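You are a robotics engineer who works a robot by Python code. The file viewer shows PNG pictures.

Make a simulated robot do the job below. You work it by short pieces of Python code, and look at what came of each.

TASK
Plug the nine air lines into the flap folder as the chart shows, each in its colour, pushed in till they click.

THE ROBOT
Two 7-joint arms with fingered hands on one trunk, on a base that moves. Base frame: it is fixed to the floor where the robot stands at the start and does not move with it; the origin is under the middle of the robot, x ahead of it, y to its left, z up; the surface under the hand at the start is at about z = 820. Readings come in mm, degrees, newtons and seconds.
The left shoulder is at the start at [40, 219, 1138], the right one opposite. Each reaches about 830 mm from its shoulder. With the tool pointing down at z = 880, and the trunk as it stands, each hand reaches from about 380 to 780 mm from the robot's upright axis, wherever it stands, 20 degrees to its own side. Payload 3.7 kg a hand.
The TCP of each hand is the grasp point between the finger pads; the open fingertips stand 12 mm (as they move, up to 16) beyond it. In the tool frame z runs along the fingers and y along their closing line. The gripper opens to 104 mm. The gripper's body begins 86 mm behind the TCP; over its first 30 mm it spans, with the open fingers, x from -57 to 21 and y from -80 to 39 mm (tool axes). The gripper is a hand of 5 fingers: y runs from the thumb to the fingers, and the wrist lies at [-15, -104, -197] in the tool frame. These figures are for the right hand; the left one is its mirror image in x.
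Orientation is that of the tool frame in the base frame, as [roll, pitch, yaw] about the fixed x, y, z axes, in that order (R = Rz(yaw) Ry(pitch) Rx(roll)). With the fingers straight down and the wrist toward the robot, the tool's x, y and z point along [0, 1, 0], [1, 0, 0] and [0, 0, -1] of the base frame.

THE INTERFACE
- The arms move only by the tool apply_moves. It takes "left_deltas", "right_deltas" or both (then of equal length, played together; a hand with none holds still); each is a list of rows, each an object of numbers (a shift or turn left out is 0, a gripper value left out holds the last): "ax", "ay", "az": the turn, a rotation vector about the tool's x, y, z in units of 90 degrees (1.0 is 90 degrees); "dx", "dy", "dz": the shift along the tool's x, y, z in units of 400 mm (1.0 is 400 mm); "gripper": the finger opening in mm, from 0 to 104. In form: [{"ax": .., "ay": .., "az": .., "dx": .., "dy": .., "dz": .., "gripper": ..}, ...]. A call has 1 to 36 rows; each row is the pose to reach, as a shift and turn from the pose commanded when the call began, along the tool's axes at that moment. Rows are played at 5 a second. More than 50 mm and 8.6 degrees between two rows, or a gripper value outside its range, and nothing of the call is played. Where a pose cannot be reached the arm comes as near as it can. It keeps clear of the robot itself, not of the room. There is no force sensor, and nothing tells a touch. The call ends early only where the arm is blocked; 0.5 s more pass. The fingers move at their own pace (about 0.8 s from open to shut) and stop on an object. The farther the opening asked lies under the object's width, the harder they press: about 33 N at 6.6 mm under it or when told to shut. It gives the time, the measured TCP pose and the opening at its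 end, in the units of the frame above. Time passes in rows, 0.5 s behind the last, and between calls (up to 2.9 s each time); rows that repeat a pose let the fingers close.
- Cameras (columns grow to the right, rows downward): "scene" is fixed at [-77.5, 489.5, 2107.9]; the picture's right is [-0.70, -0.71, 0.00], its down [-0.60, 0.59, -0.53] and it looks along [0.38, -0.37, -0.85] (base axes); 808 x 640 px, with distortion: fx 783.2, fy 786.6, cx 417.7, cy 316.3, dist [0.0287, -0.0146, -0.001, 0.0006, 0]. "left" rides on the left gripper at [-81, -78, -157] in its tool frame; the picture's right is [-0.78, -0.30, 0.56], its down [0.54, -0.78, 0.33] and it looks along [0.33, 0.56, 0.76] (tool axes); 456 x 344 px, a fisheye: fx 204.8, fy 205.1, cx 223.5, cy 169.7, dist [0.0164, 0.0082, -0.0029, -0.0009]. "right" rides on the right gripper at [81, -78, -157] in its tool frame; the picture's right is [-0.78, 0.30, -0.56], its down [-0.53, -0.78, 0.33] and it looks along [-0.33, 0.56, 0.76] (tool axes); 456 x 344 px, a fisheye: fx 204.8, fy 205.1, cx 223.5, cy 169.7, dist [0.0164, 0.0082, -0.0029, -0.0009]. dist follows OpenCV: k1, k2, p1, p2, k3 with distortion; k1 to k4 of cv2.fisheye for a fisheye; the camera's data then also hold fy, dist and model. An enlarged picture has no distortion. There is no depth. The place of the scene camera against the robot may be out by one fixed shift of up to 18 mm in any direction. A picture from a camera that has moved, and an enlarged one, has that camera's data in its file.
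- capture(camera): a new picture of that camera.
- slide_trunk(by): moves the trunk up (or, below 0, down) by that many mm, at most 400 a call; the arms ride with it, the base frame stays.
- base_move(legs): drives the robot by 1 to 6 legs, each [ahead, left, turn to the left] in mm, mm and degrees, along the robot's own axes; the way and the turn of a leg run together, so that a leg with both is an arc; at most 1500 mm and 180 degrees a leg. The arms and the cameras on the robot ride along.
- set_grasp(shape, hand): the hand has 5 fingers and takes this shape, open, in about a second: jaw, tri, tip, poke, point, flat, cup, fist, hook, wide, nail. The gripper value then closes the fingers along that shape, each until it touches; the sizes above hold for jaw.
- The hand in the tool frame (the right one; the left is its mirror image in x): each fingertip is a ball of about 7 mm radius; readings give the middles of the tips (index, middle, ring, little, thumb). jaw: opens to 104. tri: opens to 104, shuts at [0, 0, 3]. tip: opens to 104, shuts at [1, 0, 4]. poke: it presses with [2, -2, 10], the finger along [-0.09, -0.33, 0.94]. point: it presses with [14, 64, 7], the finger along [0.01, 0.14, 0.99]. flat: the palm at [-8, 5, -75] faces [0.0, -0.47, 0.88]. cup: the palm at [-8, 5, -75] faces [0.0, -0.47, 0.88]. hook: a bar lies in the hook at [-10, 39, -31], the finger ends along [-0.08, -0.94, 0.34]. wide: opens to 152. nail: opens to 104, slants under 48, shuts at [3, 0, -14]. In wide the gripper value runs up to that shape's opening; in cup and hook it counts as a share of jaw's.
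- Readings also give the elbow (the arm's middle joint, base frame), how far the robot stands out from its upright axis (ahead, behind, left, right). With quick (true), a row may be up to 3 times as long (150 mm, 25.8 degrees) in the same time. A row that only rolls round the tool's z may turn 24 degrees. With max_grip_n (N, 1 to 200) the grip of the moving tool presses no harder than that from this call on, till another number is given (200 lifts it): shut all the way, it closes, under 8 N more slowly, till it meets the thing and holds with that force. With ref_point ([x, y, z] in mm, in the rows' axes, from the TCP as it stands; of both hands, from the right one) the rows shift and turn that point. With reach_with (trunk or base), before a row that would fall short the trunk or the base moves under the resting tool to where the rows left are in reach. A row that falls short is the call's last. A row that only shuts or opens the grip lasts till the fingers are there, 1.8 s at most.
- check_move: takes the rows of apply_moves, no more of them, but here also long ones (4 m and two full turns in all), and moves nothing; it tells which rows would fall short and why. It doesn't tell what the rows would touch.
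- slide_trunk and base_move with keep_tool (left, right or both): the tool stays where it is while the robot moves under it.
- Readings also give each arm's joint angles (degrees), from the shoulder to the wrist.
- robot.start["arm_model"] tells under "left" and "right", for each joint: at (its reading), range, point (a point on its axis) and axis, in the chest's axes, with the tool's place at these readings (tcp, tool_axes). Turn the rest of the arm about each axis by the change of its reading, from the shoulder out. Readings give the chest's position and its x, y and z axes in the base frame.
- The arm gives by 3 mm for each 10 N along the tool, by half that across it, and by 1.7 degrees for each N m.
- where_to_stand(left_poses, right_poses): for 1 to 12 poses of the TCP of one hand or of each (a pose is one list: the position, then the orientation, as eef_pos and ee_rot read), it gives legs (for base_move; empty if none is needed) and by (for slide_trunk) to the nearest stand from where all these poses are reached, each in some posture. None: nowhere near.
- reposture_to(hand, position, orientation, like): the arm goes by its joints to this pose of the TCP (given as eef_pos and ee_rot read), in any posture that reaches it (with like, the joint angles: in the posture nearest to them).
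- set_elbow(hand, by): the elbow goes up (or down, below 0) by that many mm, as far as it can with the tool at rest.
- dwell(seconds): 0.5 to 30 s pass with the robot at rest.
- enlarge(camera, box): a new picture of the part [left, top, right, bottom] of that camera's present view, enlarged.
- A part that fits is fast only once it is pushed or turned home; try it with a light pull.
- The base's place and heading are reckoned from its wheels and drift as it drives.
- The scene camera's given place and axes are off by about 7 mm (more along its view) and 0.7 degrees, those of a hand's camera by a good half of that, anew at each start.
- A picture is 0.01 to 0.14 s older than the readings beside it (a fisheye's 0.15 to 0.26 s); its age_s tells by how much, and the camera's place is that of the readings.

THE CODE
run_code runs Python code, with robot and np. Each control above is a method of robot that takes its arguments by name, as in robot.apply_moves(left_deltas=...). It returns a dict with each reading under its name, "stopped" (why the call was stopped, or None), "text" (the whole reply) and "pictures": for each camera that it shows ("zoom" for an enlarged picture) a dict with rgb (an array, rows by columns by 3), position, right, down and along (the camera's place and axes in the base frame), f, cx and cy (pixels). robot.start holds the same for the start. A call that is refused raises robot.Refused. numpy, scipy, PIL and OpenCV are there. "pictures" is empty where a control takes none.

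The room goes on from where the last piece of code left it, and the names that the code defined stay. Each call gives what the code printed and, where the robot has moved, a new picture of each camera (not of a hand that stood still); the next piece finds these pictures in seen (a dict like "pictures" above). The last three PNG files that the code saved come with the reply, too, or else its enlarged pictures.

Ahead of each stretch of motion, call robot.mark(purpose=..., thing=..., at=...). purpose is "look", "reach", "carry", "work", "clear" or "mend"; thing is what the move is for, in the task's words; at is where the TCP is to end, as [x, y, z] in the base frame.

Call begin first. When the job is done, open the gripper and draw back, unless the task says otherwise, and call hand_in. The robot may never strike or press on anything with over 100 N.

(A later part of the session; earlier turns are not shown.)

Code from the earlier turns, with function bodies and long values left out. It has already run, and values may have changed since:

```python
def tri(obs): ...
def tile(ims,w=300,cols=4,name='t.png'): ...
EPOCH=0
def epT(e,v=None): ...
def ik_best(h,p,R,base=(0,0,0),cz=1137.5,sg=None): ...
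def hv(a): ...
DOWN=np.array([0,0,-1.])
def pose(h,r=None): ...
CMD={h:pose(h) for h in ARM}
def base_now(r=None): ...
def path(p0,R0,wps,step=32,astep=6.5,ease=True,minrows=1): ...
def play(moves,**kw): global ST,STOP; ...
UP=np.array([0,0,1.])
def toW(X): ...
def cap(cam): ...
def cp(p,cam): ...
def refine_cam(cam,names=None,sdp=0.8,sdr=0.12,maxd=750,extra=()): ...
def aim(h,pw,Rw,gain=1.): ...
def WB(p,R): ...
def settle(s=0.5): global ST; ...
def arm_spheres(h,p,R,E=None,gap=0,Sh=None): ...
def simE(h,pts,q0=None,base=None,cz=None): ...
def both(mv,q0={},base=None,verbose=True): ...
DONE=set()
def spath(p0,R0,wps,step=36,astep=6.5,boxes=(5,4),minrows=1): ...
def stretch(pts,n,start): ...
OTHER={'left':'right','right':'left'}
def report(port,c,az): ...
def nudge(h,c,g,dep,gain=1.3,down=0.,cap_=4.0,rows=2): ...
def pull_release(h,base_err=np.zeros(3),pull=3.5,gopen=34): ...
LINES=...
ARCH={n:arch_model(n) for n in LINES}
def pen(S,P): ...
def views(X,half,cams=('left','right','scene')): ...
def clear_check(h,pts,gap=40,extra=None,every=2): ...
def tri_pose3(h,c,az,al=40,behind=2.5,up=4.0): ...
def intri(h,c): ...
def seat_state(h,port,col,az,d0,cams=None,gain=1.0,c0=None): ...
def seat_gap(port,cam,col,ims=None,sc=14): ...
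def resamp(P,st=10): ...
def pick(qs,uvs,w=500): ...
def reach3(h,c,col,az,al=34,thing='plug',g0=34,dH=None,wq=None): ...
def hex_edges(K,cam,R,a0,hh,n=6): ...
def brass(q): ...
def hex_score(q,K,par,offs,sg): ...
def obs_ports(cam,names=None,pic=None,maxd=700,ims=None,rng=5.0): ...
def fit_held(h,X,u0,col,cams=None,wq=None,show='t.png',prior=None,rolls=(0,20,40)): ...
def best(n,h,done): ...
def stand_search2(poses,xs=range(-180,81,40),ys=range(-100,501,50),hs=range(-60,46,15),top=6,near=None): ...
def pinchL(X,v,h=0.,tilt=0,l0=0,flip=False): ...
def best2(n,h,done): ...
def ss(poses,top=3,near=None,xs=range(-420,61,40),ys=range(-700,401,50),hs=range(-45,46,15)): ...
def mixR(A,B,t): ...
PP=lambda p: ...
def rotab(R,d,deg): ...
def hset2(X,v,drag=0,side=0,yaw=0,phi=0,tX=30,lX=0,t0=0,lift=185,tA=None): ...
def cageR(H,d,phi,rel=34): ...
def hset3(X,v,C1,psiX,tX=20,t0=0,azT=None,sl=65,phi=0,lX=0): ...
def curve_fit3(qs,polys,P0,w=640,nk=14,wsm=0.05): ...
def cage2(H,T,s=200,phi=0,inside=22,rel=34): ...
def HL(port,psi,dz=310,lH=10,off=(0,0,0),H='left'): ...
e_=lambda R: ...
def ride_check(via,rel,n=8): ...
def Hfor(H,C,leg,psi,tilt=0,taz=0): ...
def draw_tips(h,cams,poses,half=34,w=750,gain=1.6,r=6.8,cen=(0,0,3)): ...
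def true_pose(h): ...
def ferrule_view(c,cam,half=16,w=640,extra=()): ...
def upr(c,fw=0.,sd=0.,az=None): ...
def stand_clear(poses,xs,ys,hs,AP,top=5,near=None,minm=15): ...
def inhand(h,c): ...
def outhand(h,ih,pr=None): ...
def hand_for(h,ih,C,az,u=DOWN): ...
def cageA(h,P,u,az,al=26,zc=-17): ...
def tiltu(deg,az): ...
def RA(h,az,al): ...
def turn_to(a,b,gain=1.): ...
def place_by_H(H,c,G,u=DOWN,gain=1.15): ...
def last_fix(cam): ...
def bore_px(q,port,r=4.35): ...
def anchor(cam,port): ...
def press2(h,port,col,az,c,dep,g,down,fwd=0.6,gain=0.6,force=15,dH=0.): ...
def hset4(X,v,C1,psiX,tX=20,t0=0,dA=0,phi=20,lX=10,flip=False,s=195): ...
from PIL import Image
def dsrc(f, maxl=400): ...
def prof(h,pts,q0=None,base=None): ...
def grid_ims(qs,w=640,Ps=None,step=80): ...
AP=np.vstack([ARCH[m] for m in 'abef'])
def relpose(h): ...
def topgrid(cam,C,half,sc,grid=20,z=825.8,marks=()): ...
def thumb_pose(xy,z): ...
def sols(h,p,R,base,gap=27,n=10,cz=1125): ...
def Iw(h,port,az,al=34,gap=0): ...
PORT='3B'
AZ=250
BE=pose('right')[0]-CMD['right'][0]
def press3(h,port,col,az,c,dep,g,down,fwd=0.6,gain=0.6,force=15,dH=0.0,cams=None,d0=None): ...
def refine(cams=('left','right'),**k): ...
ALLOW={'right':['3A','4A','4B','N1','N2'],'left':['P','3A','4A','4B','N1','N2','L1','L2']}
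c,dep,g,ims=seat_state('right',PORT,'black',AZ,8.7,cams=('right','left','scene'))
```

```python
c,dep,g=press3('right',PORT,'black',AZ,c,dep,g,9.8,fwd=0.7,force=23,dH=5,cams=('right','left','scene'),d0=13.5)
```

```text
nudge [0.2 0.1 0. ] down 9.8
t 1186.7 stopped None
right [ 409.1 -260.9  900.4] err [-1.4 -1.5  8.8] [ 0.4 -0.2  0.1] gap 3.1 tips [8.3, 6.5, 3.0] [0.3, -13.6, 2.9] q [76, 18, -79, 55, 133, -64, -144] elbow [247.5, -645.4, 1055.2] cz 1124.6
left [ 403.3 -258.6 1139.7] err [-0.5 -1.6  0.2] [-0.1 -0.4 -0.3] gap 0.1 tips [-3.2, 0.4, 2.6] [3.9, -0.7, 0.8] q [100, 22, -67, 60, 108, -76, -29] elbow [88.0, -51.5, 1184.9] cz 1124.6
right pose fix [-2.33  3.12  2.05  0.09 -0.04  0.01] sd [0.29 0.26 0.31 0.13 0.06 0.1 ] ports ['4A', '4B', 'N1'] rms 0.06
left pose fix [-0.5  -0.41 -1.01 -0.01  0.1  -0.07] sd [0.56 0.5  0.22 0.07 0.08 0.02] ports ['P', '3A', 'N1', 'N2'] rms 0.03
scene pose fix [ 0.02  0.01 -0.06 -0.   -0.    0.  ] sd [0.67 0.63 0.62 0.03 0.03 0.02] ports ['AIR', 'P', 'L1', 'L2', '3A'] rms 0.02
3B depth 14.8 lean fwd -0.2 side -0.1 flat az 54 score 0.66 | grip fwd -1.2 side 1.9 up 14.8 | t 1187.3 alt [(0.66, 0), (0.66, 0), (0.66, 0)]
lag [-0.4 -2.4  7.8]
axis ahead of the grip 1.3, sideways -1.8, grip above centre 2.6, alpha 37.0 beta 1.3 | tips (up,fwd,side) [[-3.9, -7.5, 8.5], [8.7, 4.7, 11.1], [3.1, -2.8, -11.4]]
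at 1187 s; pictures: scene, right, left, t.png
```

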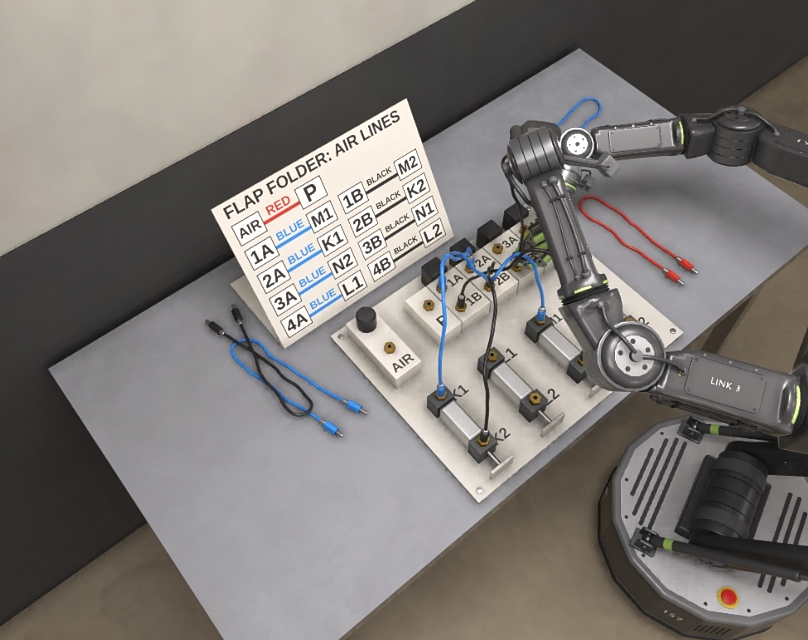

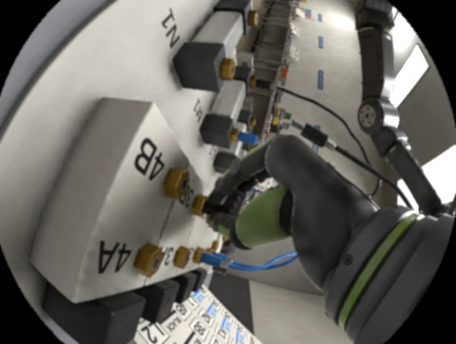

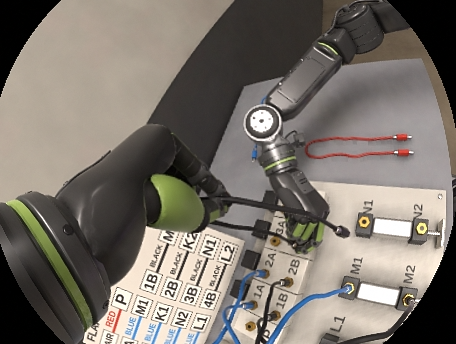

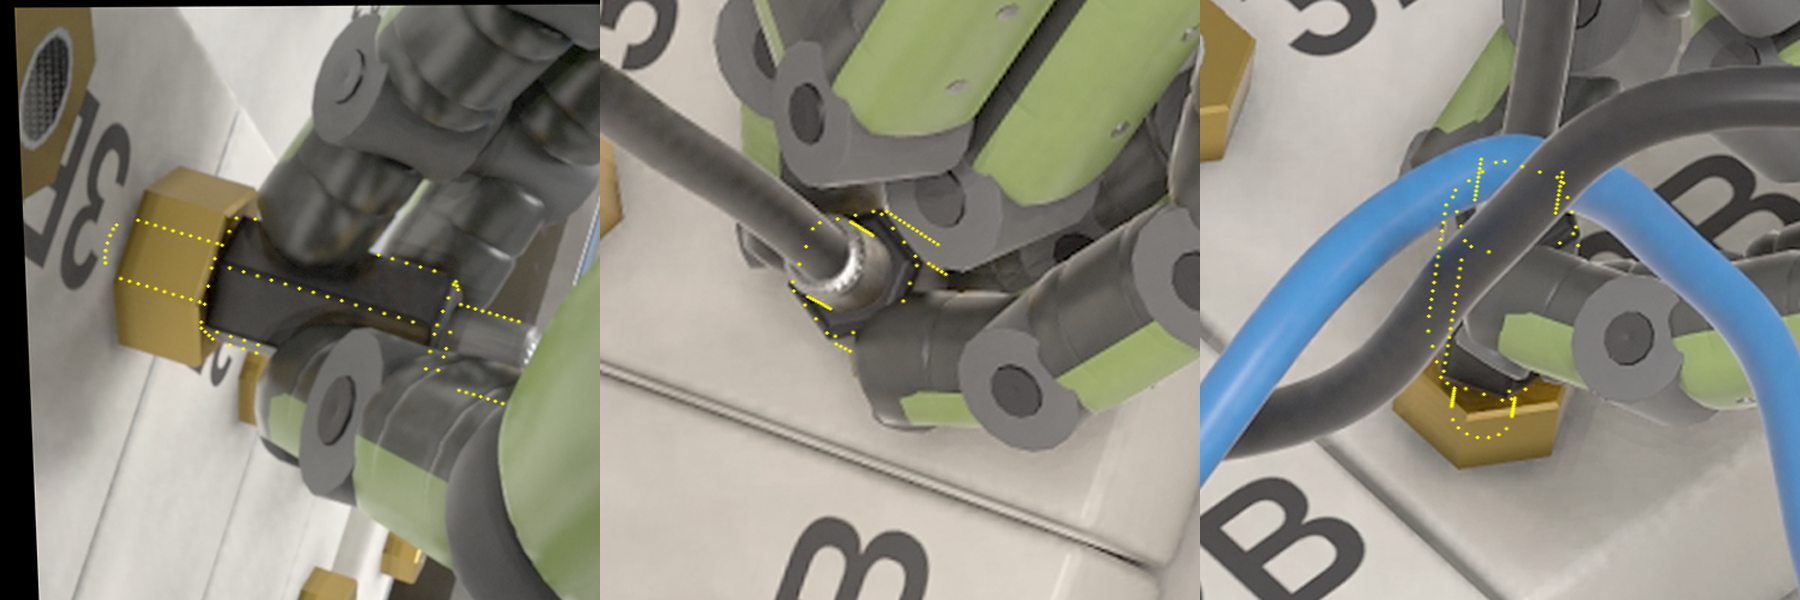

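```python
p,R=CMD['right']; play({'right':([(p-UP*1.3,R)],0)})
pull_release('right',BE); settle(0.5)
c,dep,g,ims=seat_state('right',PORT,'black',AZ,13.5,cams=('right','left','scene'))
ims2=[]; seat_gap(PORT,'right','black',ims2); tile(ims[:1]+ims2+ims[2:],w=600,cols=3)
```

```text
t 1187.7 stopped None
right [ 409.2 -260.9  900.3] err [-1.3 -1.5 10. ] [ 0.4 -0.2  0.1] gap 3.1 tips [8.3, 6.5, 3.0] [0.3, -13.6, 2.9] q [76, 18, -79, 55, 133, -64, -144] elbow [247.5, -645.4, 1055.2] cz 1124.6
t 1190.0 stopped None
right [ 411.3 -261.9  901.5] err [ 1.1 -0.2  0.3] [ 0.1 -0.   0.2] gap 33.8 tips [9.1, 24.1, 4.0] [-0.4, -24.4, 3.3] q [76, 19, -79, 56, 133, -65, -143] elbow [248.4, -652.1, 1057.0] cz 1125.5
right pose fix [-2.39  3.21  0.46  0.05  0.03  0.03] sd [0.29 0.26 0.29 0.12 0.06 0.1 ] ports ['4A', '4B', 'N1'] rms 0.03
left pose fix [ 0.02 -0.9   0.19 -0.08  0.03 -0.11] sd [0.52 0.54 0.21 0.07 0.07 0.02] ports ['P', '3A', 'N1', 'N2'] rms 0.04
scene pose fix [ 0.02  0.01 -0.05 -0.   -0.    0.  ] sd [0.67 0.63 0.62 0.03 0.03 0.02] ports ['AIR', 'P', 'L1', 'L2', '3A'] rms 0.02
3B depth 14.4 lean fwd 1.4 side 1.4 flat az 46 score 0.77 | grip fwd -2.2 side 0.7 up 16.5 | t 1190.5 alt [(0.76, 1), (0.76, 1), (0.73, -1)]
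3B right gap 7.76 edge 10.6
at 1190 s; pictures: scene, right, t.png
```

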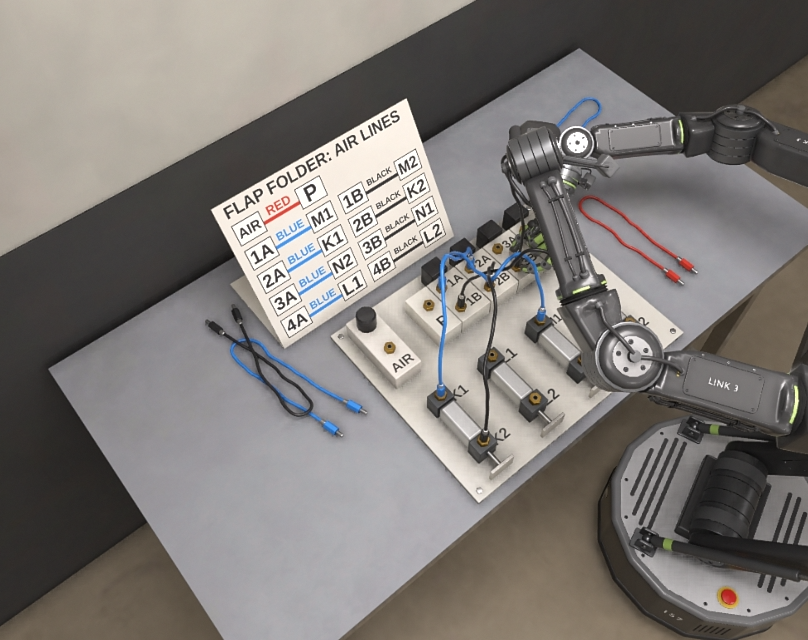

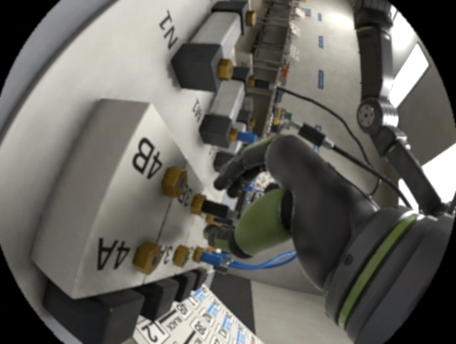

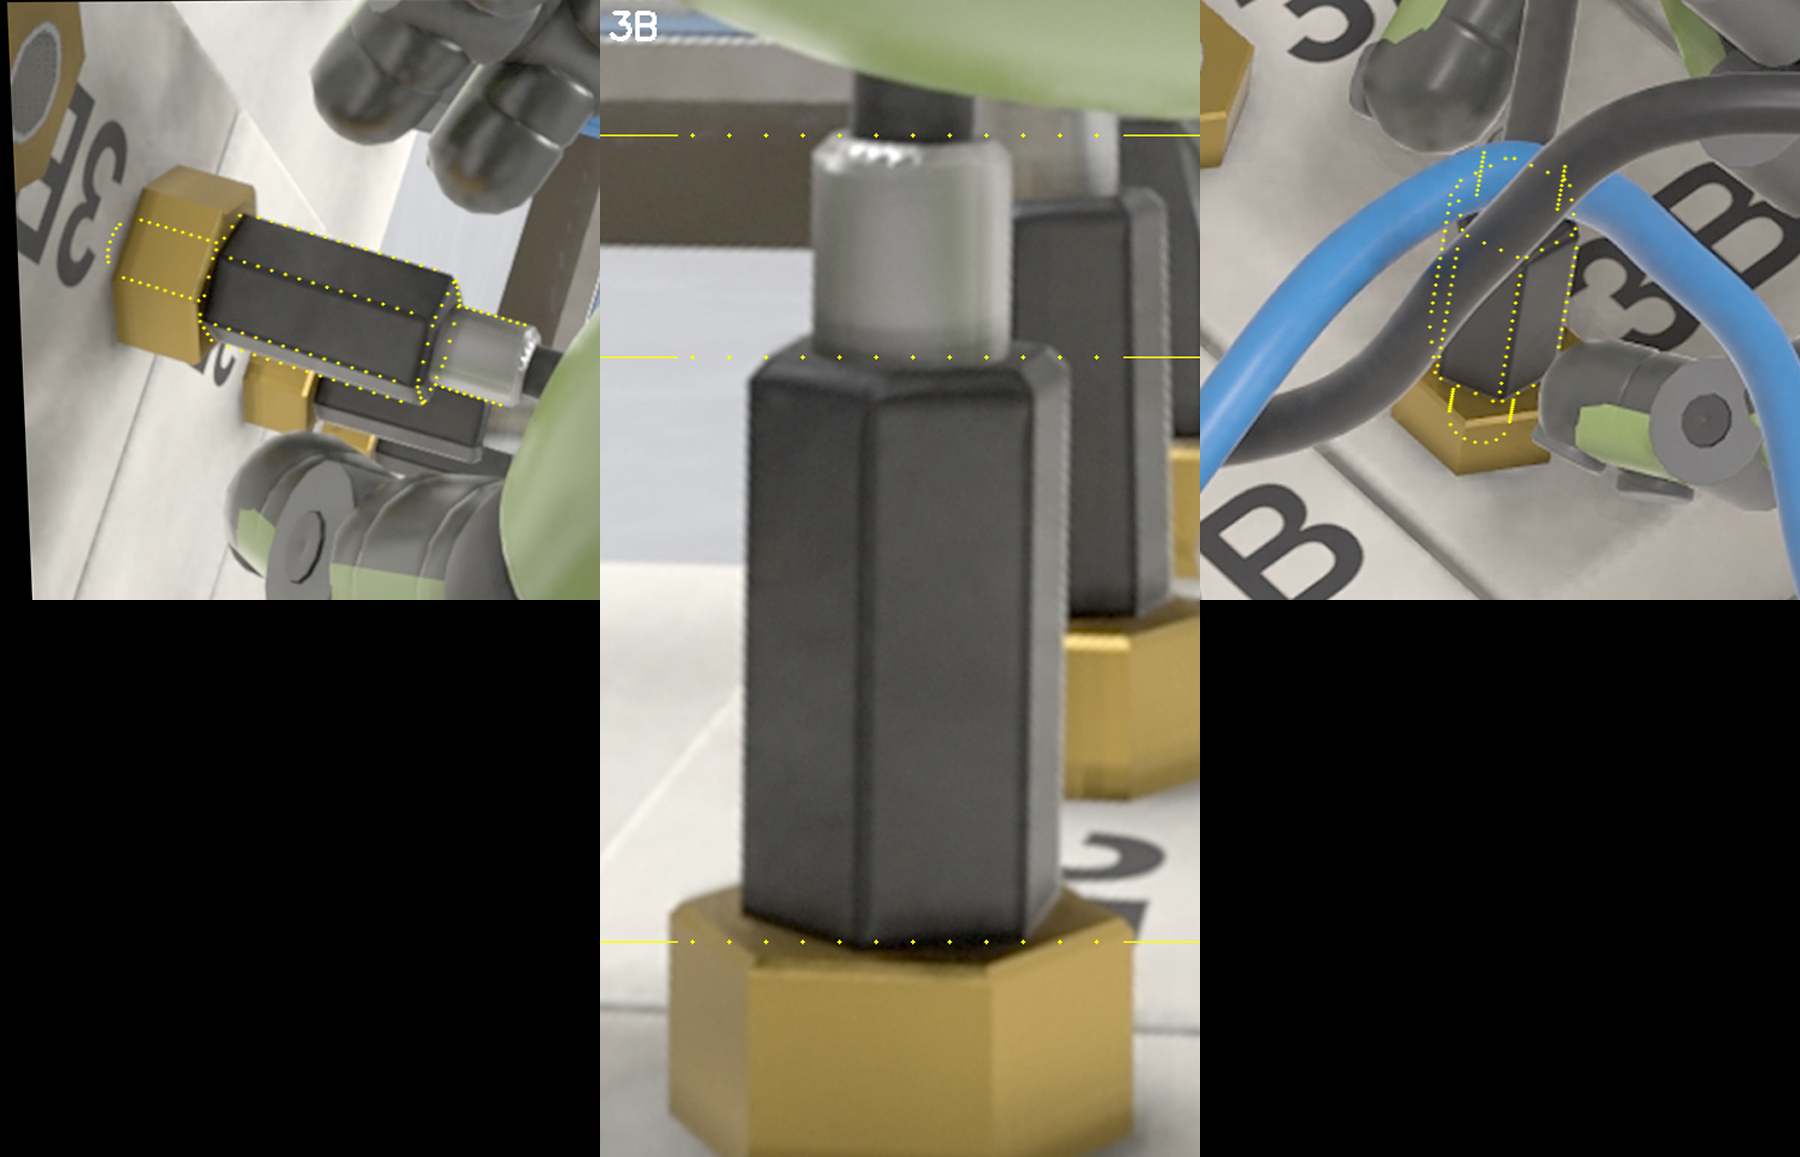

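```python
DONE.add('3B')
qr=cp(cap('right'),'right'); ql=cp(cap('left'),'left')
X0=tri([(qr,(313,133)),(ql,(343,232))]); print(X0)
X0=X0[0] if isinstance(X0,tuple) else X0
QS=views(X0,60); Image.fromarray(grid_ims(QS)).save('t2.png')
```

```text
(array([ 326.26186417, -285.77296583,  972.61723424]), array([0.4, 0.4]))
at 1190 s; pictures: t2.png
```

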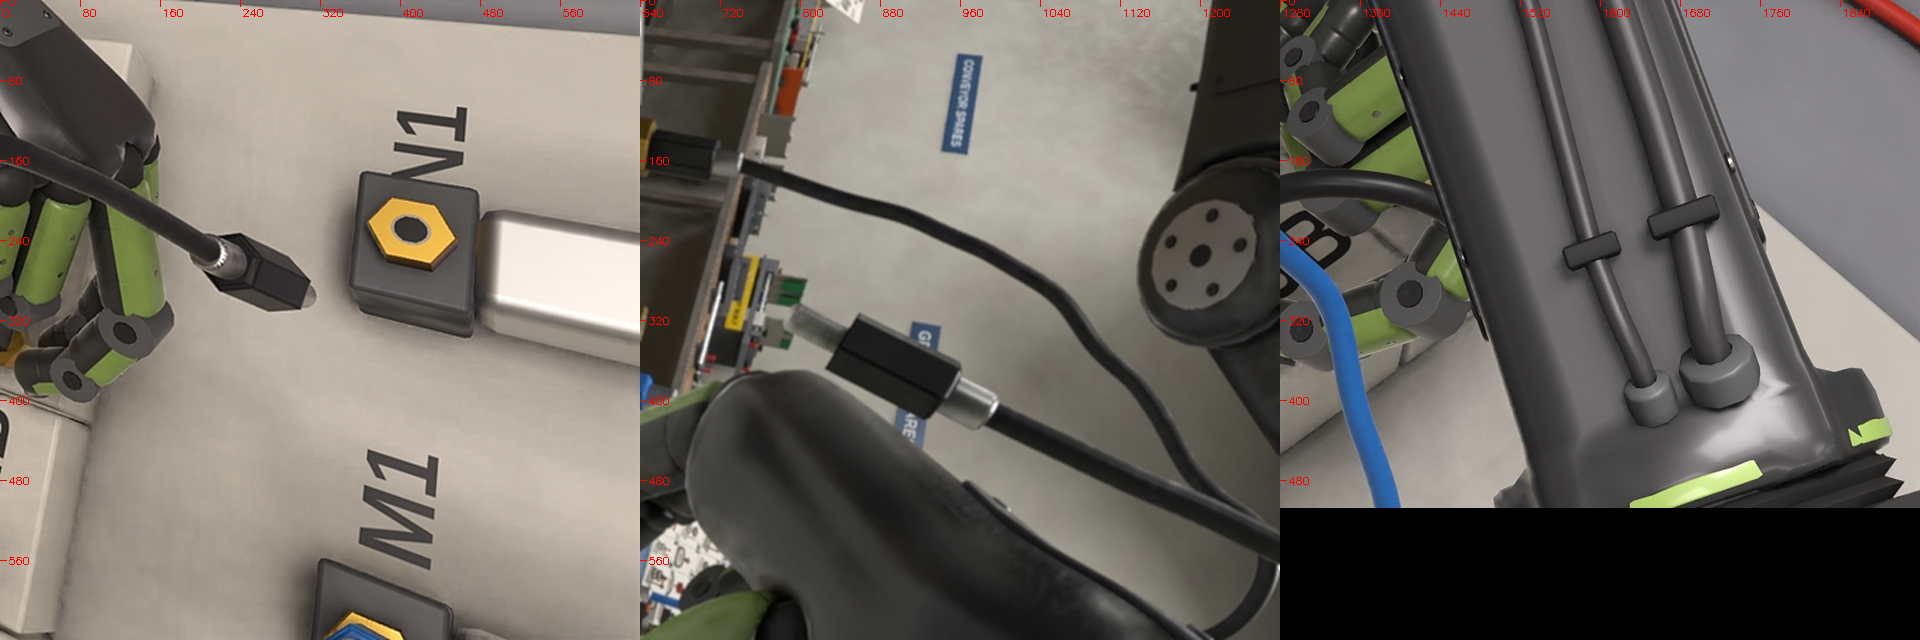

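```python
A_=pick(QS[:2],[(305,295),(797,320)],w=640); B_=pick(QS[:2],[(222,255),(992,408)],w=640); u0=(A_-B_)/np.linalg.norm(A_-B_)
c=fit_held('right',A_-26*u0,u0,'black',cams=('right','left'),wq=[1,0.8])
PORT='N1'; AZ=240; report(PORT,c,AZ)
tH=place_by_H('left',c,PP(PORT)+UP*(27+16),gain=1.15); print(toW(tH[0]).round(),tH[1][:,2].round(2),np.degrees(np.arctan2(tH[1][1,1],tH[1][0,1])))
```

```text
picked [ 320.4 -286.8  948.6] [0.7 0.7]
picked [ 332.1 -284.3  994.9] [0.7 0.7]
right pose fix [-2.38  3.24  0.46  0.05  0.03  0.04] sd [0.29 0.26 0.29 0.12 0.06 0.1 ] ports ['4A', '4B', 'N1'] rms 0.03
left pose fix [ 0.02 -0.91  0.19 -0.07  0.03 -0.11] sd [0.52 0.54 0.21 0.07 0.07 0.02] ports ['P', '3A', 'N1', 'N2'] rms 0.04
C [ 328.4 -286.2  971.8] u [-0.287 -0.048 -0.957] flat az 45 scores/tip along view [(0.91, np.float64(0.0)), (0.91, np.float64(0.0)), (0.91, np.float64(-0.0)), (0.91, np.float64(-0.0)), (0.91, np.float64(0.0)), (0.91, np.float64(0.0)), (0.91, np.float64(0.0))]
axis ahead of the grip -58.4, sideways 88.9, grip above centre -41.2, alpha 29.3 beta 16.0 | tips (up,fwd,side) [[-55.9, 53.6, -71.2], [-40.7, 62.4, -66.5], [-34.2, 57.6, -115.5]]
N1 tip: forward 42.59 sideways 0.84 height 61.83 | lean forward -10.6 sideways 12.9
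[ 330. -314. 1112.] [ 0.41 -0.09 -0.91] -60.002970010113536
at 1190 s; pictures: t.png
```

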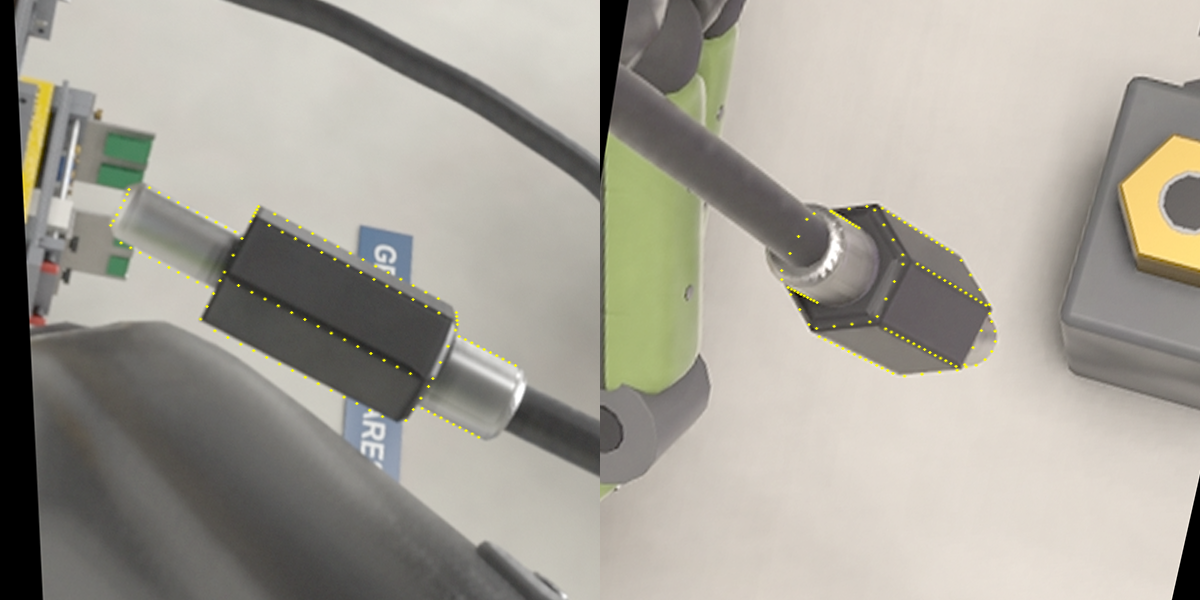

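```python
def hand_vs(h,pts,Pts,gap=34):
    O=simE(h,pts); out=[]
    for (p,R),o,Q in zip(pts,O,Pts):
        S=arm_spheres(h,p,R,o[1],gap); S[:,:3]=toW(S[:,:3]); out.append(round(-pen(S,Q).max()))
    return out
pr,Rr=CMD['right']; pl,Rl=CMD['left']
pw,Rw=tri_pose3('right',(PP(PORT)+UP*(27+14),DOWN),AZ,34,0,3.6); tI=aim('right',pw-55*Rw[:,2],Rw)
ptr=path(pr,Rr,[(pr-55*Rr[:,2],Rr),(pr-105*Rr[:,2]+np.array([-20,-5,-5]),Rr),(tI[0]-45*tI[1][:,2]+np.array([25,-10,-8]),tI[1]),tI],step=26,astep=6)
ptl=spath(pl,Rl,[tH],step=20,astep=4); 
n=len(ptr); ptl=[(pl,Rl)]*max(n-len(ptl)-1,0)+ptl+[ptl[-1]]
both({'left':ptl,'right':ptr}); clear_check('left',ptl,0); clear_check('right',ptr,34)
ptr2=ptr+[ptr[-1]]*(len(ptl)-n)
G=PP(PORT)+UP*43; fr=[np.linalg.norm(p-pl)/np.linalg.norm(tH[0]-pl) for p,R in ptl]
print(hand_vs('right',ptr2,[np.array([c[0]+(G-c[0])*f+UP*z for z in range(-27,150,8)]) for f in fr]))
print(hand_vs('right',ptr2,[np.array([PP('3B')+UP*z for z in range(0,200,8)]) for f in fr]))
```

```text
left 13 rows; min margin 38 end 38 jump 8 q [88, 36, -61, 106, 83, -62, -6] elbow [  42.   15. 1127.]
right 12 rows; min margin 26 end 27 jump 9 q [74, 53, -79, 117, 117, -37, -110] elbow [ 195. -825. 1074.]
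  arms gap 110 at row 3 spheres [0, 19] end 111
left (tube, chart/knob, lowest): [(-24, 295, 1122), (-16, 300, 1115), (1, 313, 1101), (-8, 332, 1084), (4, 346, 1072), (6, 351, 1068), (6, 352, 1067)]
right (tube, chart/knob, lowest): [(-27, 177, 917), (-21, 214, 942), (-30, 259, 957), (-53, 306, 964), (-61, 328, 960), (-43, 319, 950)]
[15, 22, 26, 34, 40, 44, 49, 58, 71, 58, 46, 41, 41]
[16, 29, 47, 65, 85, 107, 130, 153, 176, 169, 158, 153, 153]
at 1190 s; pictures: none, as the robot has not moved
```

```python
def worst(h,p,R,E,gap=0,P=None):
    S=arm_spheres(h,p,R,E,gap); S[:,:3]=toW(S[:,:3]); P=AP if P is None else P
    D=np.linalg.norm(S[:,None,:3]-P[None],axis=2)-S[:,3:4]; i,j=np.unravel_index(D.argmin(),D.shape)
    return int(i),S[i].round(),P[j].round(),round(D[i,j])
O=simE('left',ptl); print(worst('left',*ptl[-1],O[-1][1])); print(worst('left',*ptl[0],O[0][1])); print([m for m in ARCH if LINES[m][0] in DONE])
O=simE('right',ptr); print(worst('right',*ptr[0],O[0][1],34))
```

```text
(21, array([ 288., -253., 1214.,   26.]), array([ 303., -167., 1124.]), 100)
(8, array([ 382., -237., 1193.,   19.]), array([ 318., -156., 1130.]), 102)
['a', 'b', 'e', 'f', 'h']
(0, array([ 395., -270.,  908.,    7.]), array([ 430., -194.,  905.]), 77)
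at 1190 s; pictures: none, as the robot has not moved
```

```python
robot.mark(purpose='carry',thing='black air line to N1',at=[float(x) for x in tH[0]])
r=play({'left':(ptl,None),'right':(ptr,34)}); settle(1.0)
ALLOW={'right':['3A','4A','4B','N1','N2','L1','L2'],'left':['P','3A','4A','4B','N1','N2','L1','L2']}
refine()
QS=views(PP(PORT)+UP*40,50)
Image.fromarray(grid_ims(QS,Ps=[np.array([PP(PORT)+UP*z for z in range(0,80,5)])])).save('t.png')
```

```text
t 1193.3 stopped None
left [ 320.7 -303.8 1112.6] err [0.2 0.1 0.2] [-0.1  0.3 -0.3] gap 0.1 tips [-3.2, 0.4, 2.6] [3.9, -0.7, 0.8] q [95, 39, -70, 106, 88, -56, -6] elbow [28.7, 20.5, 1155.3] cz 1126.3
right [ 264.8 -354.6  961.6] err [-1.8  1.6  1.7] [-0.2 -0.   0.1] gap 33.7 tips [9.1, 24.1, 4.0] [-0.4, -24.4, 3.3] q [80, 53, -86, 117, 120, -34, -111] elbow [198.9, -827.3, 1092.2] cz 1126.3
left pose fix [-0.83 -0.38 -1.2  -0.03  0.16 -0.03] sd [0.44 0.31 0.49 0.05 0.09 0.02] ports ['P', '4A', '4B', 'N1', 'N2', '3A'] rms 0.12
right pose fix [-1.04  2.73  3.29 -0.03 -0.02  0.04] sd [0.24 0.14 0.23 0.04 0.04 0.03] ports ['4A', '4B', 'N1', 'N2', 'L2'] rms 0.06
at 1194 s; pictures: scene, right, left, t.png
```

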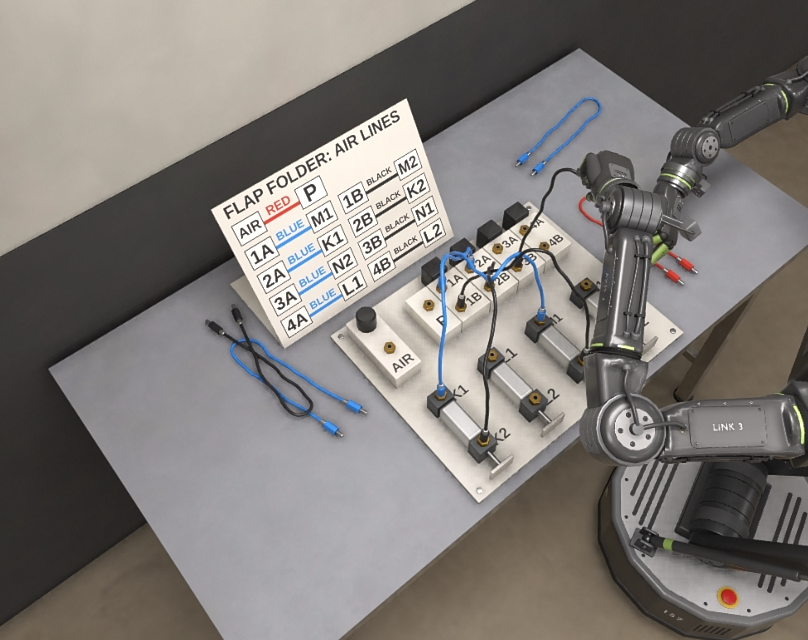

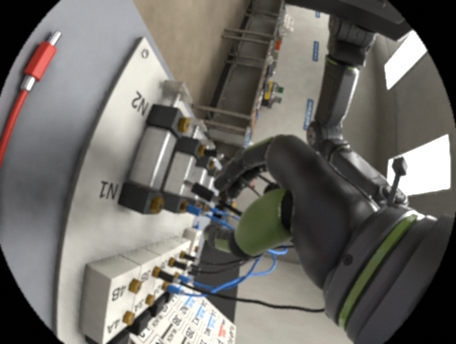

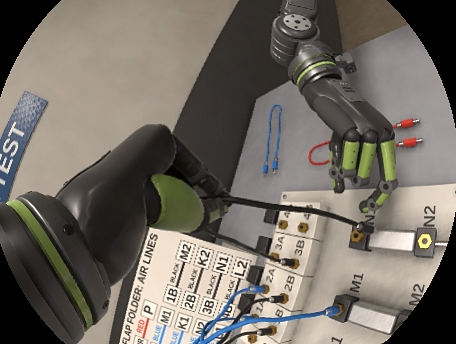

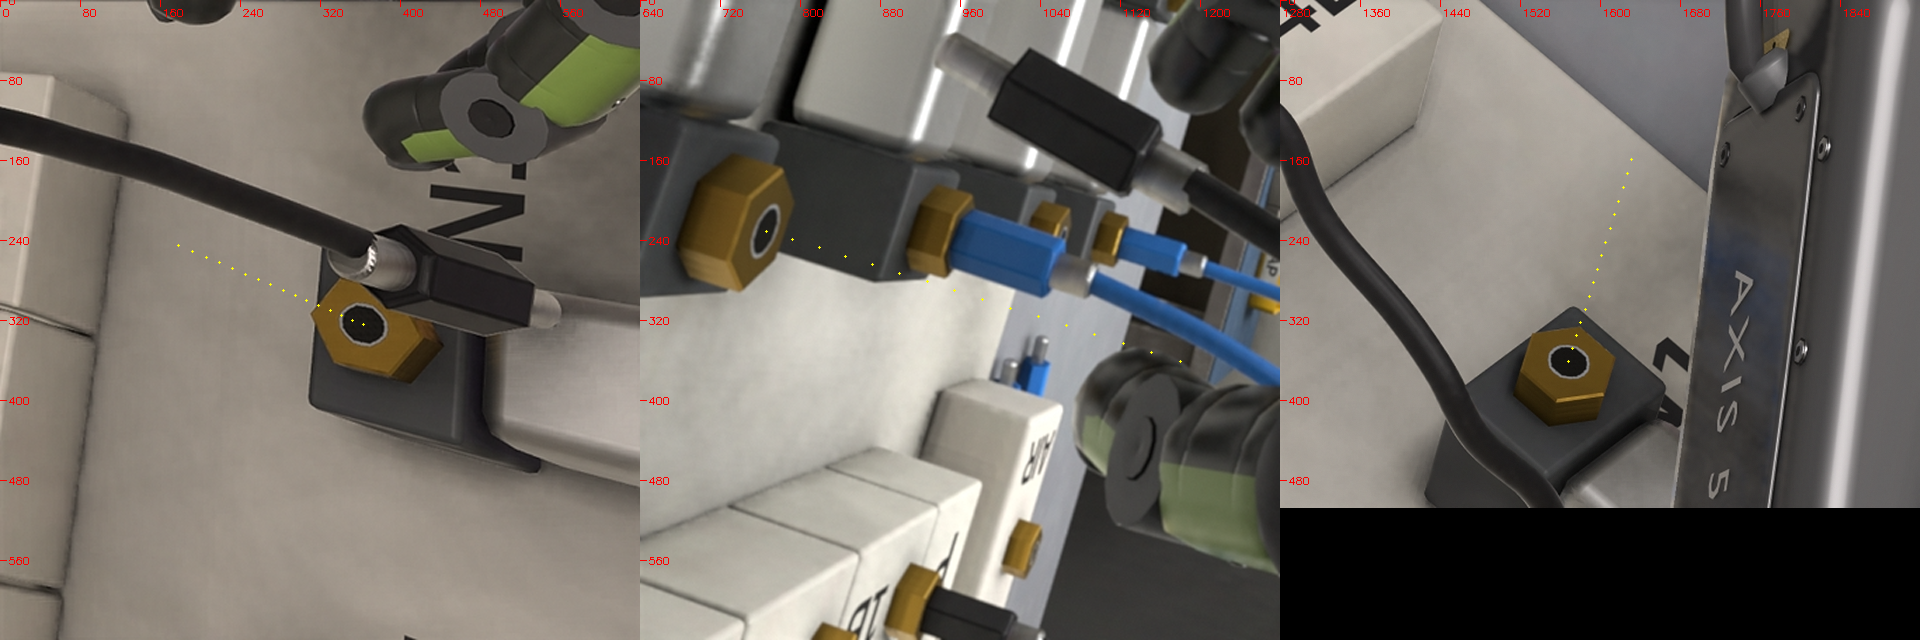

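```python
A_=pick(QS[:2],[(553,310),(948,50)],w=640); B_=pick(QS[:2],[(362,258),(1197,192)],w=640); u0=(A_-B_)/np.linalg.norm(A_-B_)
c=fit_held('right',A_-26*u0,u0,'black',cams=('right','left'),wq=[1,0.8]); report(PORT,c,AZ)
dH=PP(PORT)+UP*(27+13)+np.r_[c[1][:2],0]*(-4)-c[0]; print(dH)
tp=tri_pose3('right',(c[0]+dH,c[1]),AZ,34,0,3.6); print(ik_best('right',*WB(*tp),base_now()[0],1125,-1))
S=arm_spheres('right',*tp,None,30); print('lowest',S[np.argsort(S[:,2]-S[:,3])[:5]].round())
```

```text
picked [ 260.7 -328.4  907.2] [1. 1.]
picked [ 272.  -326.3  954.1] [0.9 0.9]
right pose fix [-1.06  2.78  3.37 -0.05 -0.02  0.04] sd [0.24 0.14 0.23 0.04 0.04 0.03] ports ['4A', '4B', 'N1', 'N2', 'L2'] rms 0.05
left pose fix [-0.82 -0.38 -1.2  -0.03  0.16 -0.03] sd [0.44 0.31 0.49 0.05 0.09 0.02] ports ['P', '4A', '4B', 'N1', 'N2', '3A'] rms 0.12
C [ 267.4 -327.5  932.3] u [-0.226 -0.037 -0.973] flat az 53 scores/tip along view [(0.9, np.float64(0.0)), (0.9, np.float64(0.0)), (0.9, np.float64(0.0)), (0.89, np.float64(0.0)), (0.89, np.float64(0.0)), (0.89, np.float64(0.0)), (0.89, np.float64(0.0))]
axis ahead of the grip 30.5, sideways 20.7, grip above centre 28.1, alpha 25.8 beta 10.3 | tips (up,fwd,side) [[15.3, -34.9, 1.4], [31.4, -27.0, 4.7], [32.7, -31.4, -44.7]]
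N1 tip: forward -22.67 sideways 31.66 height 21.91 | lean forward -8.3 sideways 10.1
[33.55384588  2.94073616 -8.19621836]
(np.float64(43.726599930556404), array([  65.04339771,   40.18224574,  -69.55280266,  100.04651346,  120.27340007,  -49.19999332, -108.2133932 ]), array([ 214.5655782 , -767.50093004, 1025.16137817]))
lowest [[ 321. -337.  924.    8.]
 [ 282. -315.  932.    7.]
 [ 321. -354.  935.   10.]
 [ 322. -371.  945.   11.]
 [ 269. -318.  943.    8.]]
at 1194 s; pictures: t.png
```

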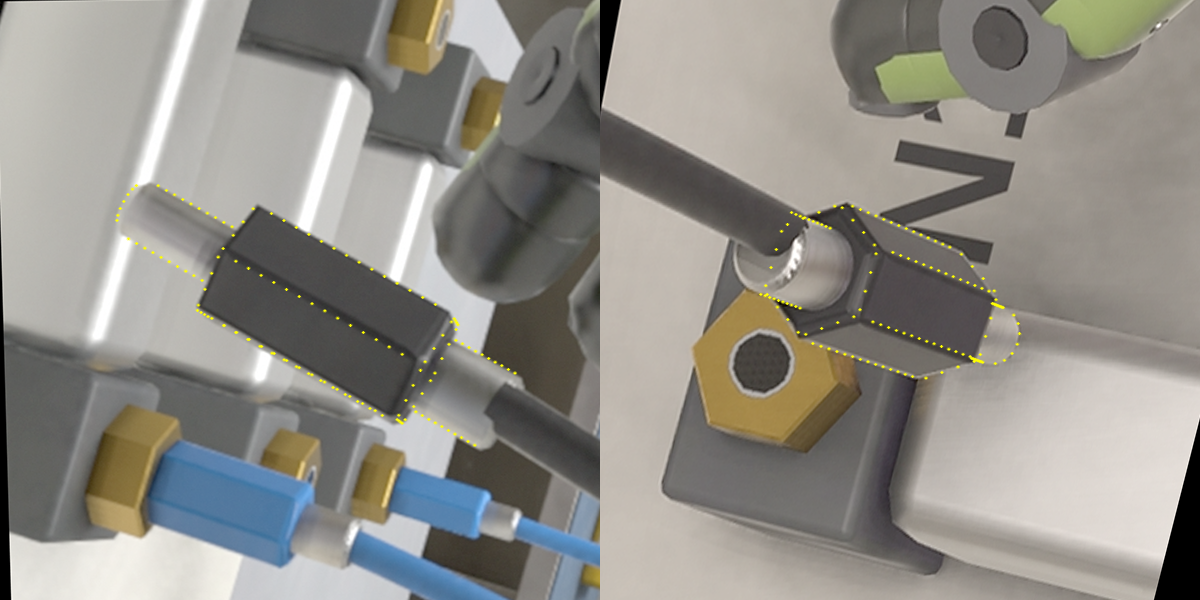

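```python
Re,_=epT(EPOCH); pl,Rl=CMD['left']; pr,Rr=CMD['right']
ptl=spath(pl,Rl,[(pl+Re.T@(dH*np.array([1.15,1.15,1])),Rl)],step=16,boxes=(4,3))
tI=aim('right',tp[0]-36*tp[1][:,2],tp[1]); ptr=stretch(path(pr,Rr,[tI],step=12,astep=4),len(ptl),(pr,Rr))
robot.mark(purpose='carry',thing='black air line to N1',at=[float(x) for x in ptl[-1][0]])
play({'left':(ptl,None),'right':(ptr,34)}); settle(1.0)
refine(); QS=views(c[0]+dH,50,cams=('right','left')); Image.fromarray(grid_ims(QS)).save('t2.png')
c=fit_held('right',c[0]+dH,c[1],'black',cams=('right','left'),wq=[1,0.8]); report(PORT,c,AZ)
```

```text
t 1196.5 stopped None
left [ 359.8 -301.5 1103.4] err [ 0.6 -0.6 -0.8] [-0.1  0.3 -0.3] gap 0.1 tips [-3.2, 0.4, 2.6] [3.9, -0.7, 0.8] q [93, 35, -71, 98, 89, -54, -13] elbow [46.1, 5.8, 1150.6] cz 1128.5
right [ 284.7 -343.4  951.9] err [ 1.4 -0.9  0.5] [-0.  -0.4 -0.1] gap 33.7 tips [9.1, 24.1, 4.0] [-0.4, -24.4, 3.3] q [77, 47, -83, 105, 132, -43, -114] elbow [215.1, -796.9, 1075.4] cz 1128.5
left pose fix [-1.11 -1.55  0.11 -0.06  0.06 -0.13] sd [0.43 0.58 0.53 0.1  0.08 0.05] ports ['4A', '4B', 'N1', '3A'] rms 0.08
right pose fix [-2.92  3.64  1.2  -0.   -0.16  0.05] sd [0.24 0.14 0.2  0.04 0.04 0.03] ports ['4A', '4B', 'N1', 'N2', 'L2'] rms 0.05
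right pose fix [-2.91  3.63  1.21 -0.   -0.16  0.05] sd [0.24 0.14 0.2  0.04 0.04 0.03] ports ['4A', '4B', 'N1', 'N2', 'L2'] rms 0.05
left pose fix [-1.11 -1.55  0.11 -0.06  0.06 -0.13] sd [0.43 0.58 0.53 0.1  0.08 0.05] ports ['4A', '4B', 'N1', '3A'] rms 0.08
C [ 306.7 -323.9  921.9] u [-0.228 -0.034 -0.973] flat az 50 scores/tip along view [(0.96, np.float64(0.0)), (0.96, np.float64(-0.0)), (0.93, np.float64(0.0)), (0.93, np.float64(0.0)), (0.93, np.float64(0.0)), (0.54, np.float64(1.9)), (0.54, np.float64(1.9))]
axis ahead of the grip 33.5, sideways -2.6, grip above centre 23.7, alpha 33.7 beta 0.4 | tips (up,fwd,side) [[15.7, -38.9, 26.9], [30.9, -28.9, 27.4], [24.3, -34.3, -21.5]]
N1 tip: forward 0.16 sideways -0.51 height 11.53 | lean forward -8.2 sideways 10.3
at 1198 s; pictures: scene, right, left, t2.png, t.png
```

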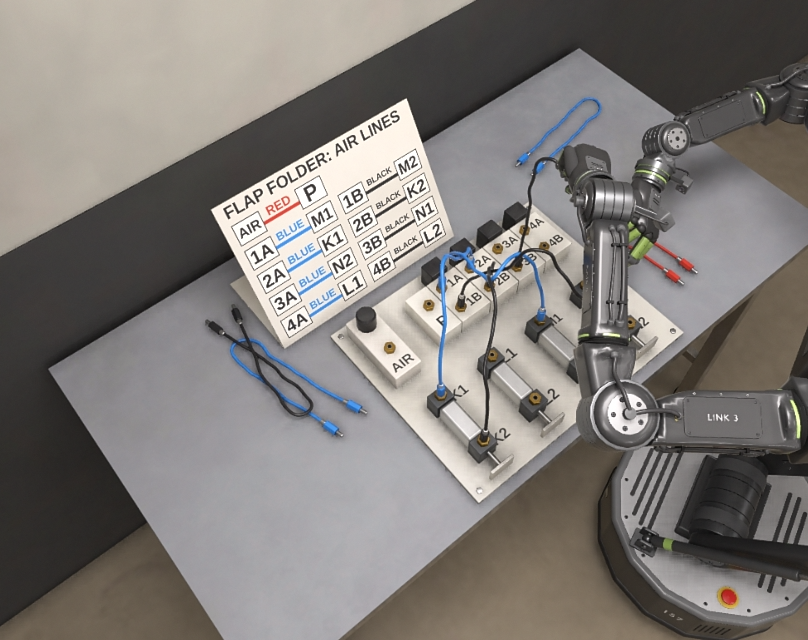

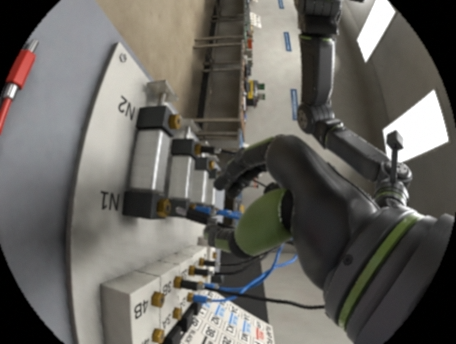

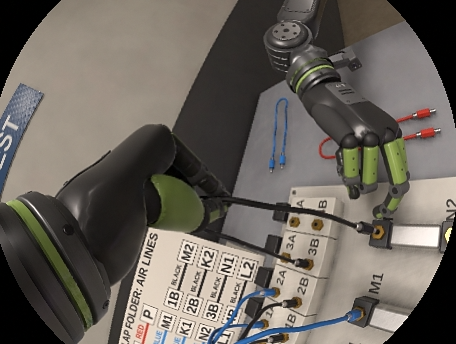

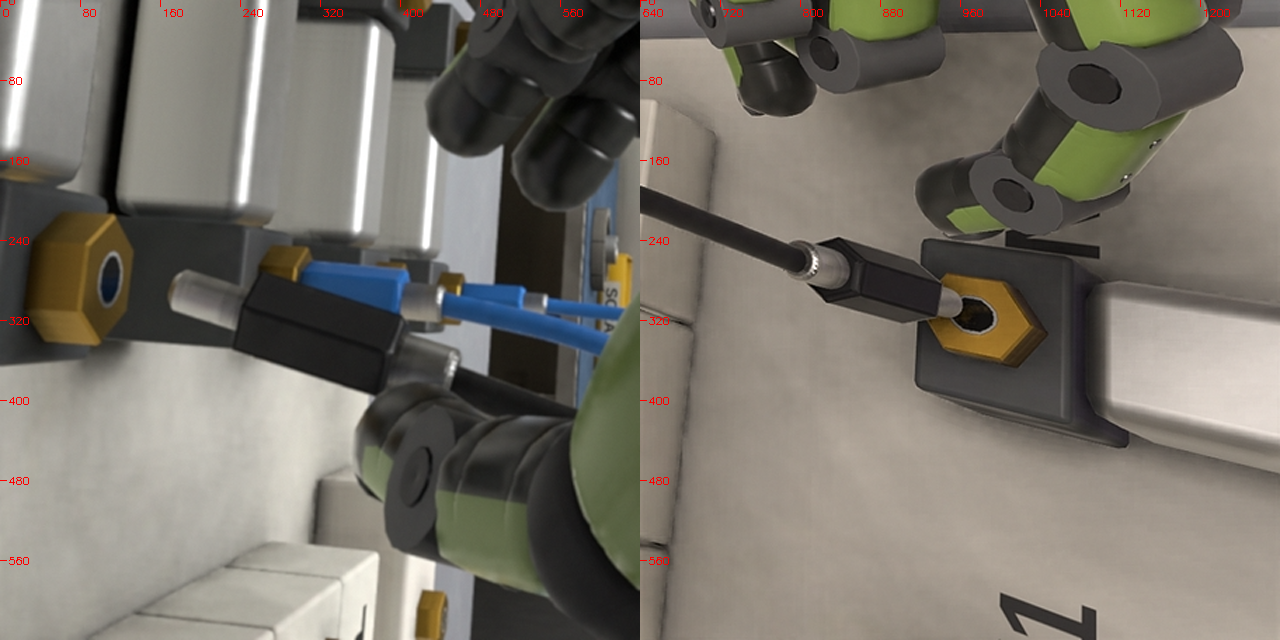

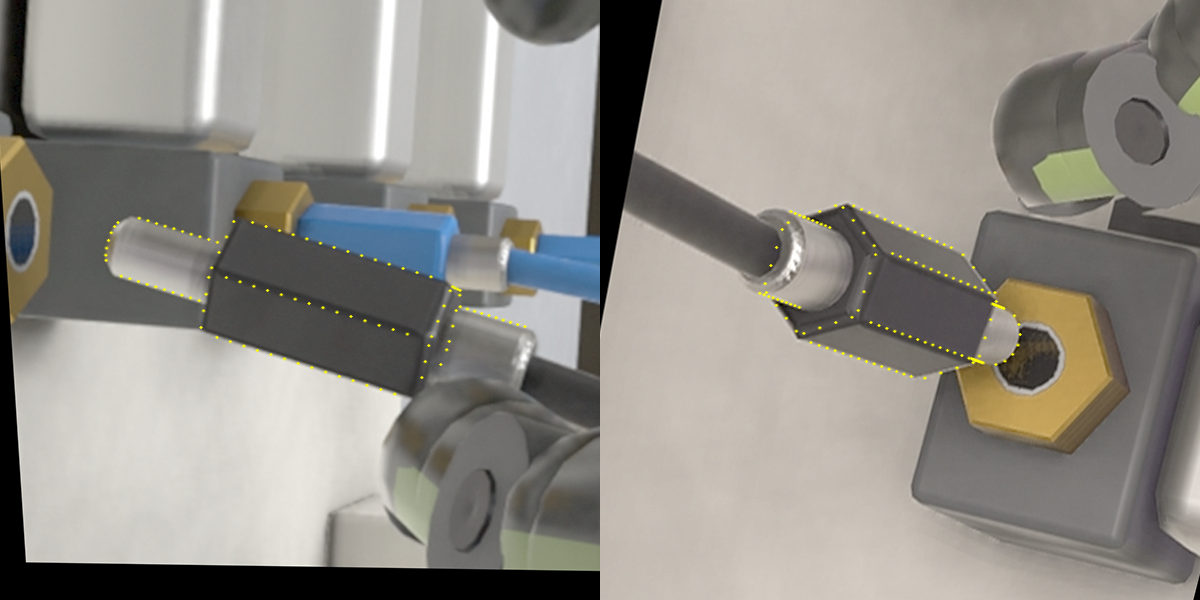

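```python
AZ=248
tp=tri_pose3('right',c,AZ,34,0,3.6); print(ik_best('right',*WB(*tp),base_now()[0],1125,-1)[0], ik_best('right',*WB(*Iw('right',PORT,AZ,gap=-14)[1:]),base_now()[0],1125,-1)[0])
c=reach3('right',c,'black',AZ,al=34,thing='plug for N1',cams=('right','left'),wq=[1,0.7]); report(PORT,c,AZ)
```

```text
37.768283021092145 42.549012976557606
t 1199.0 stopped None
right [ 295.3 -316.   926.5] err [-2.3 -0.1 -0.1] [ 0.   0.2 -0.2] gap 29.0 tips [9.2, 20.4, 3.8] [0.0, -21.5, 2.9] q [72, 38, -79, 91, 137, -53, -126] elbow [226.8, -758.0, 1049.3] cz 1128.5
right pose fix [-1.83  3.59  1.44 -0.09  0.02 -0.03] sd [0.21 0.18 0.18 0.04 0.05 0.03] ports ['4B', 'N1', 'N2', 'L2'] rms 0.05
left pose fix [-0.81 -1.29 -0.08 -0.05  0.07 -0.19] sd [0.56 0.7  0.59 0.1  0.09 0.09] ports ['4A', '4B', '3A'] rms 0.08
C [ 307.6 -323.4  921.9] u [-0.222 -0.044 -0.974] flat az 47 scores/tip along view [(0.85, np.float64(0.0)), (0.84, np.float64(0.0)), (0.77, np.float64(0.8)), (0.74, np.float64(4.8)), (0.74, np.float64(5.1)), (0.74, np.float64(5.0)), (0.74, np.float64(0.7))]
axis ahead of the grip 0.4, sideways -3.1, grip above centre 3.2, alpha 33.8 beta -1.0 | tips (up,fwd,side) [[-4.3, -6.1, 23.9], [10.6, 4.3, 24.5], [3.1, -1.8, -18.1]]
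N1 tip: forward 0.77 sideways -1.39 height 11.44 | lean forward -7.1 sideways 10.9
at 1200 s; pictures: scene, right, t.png
```

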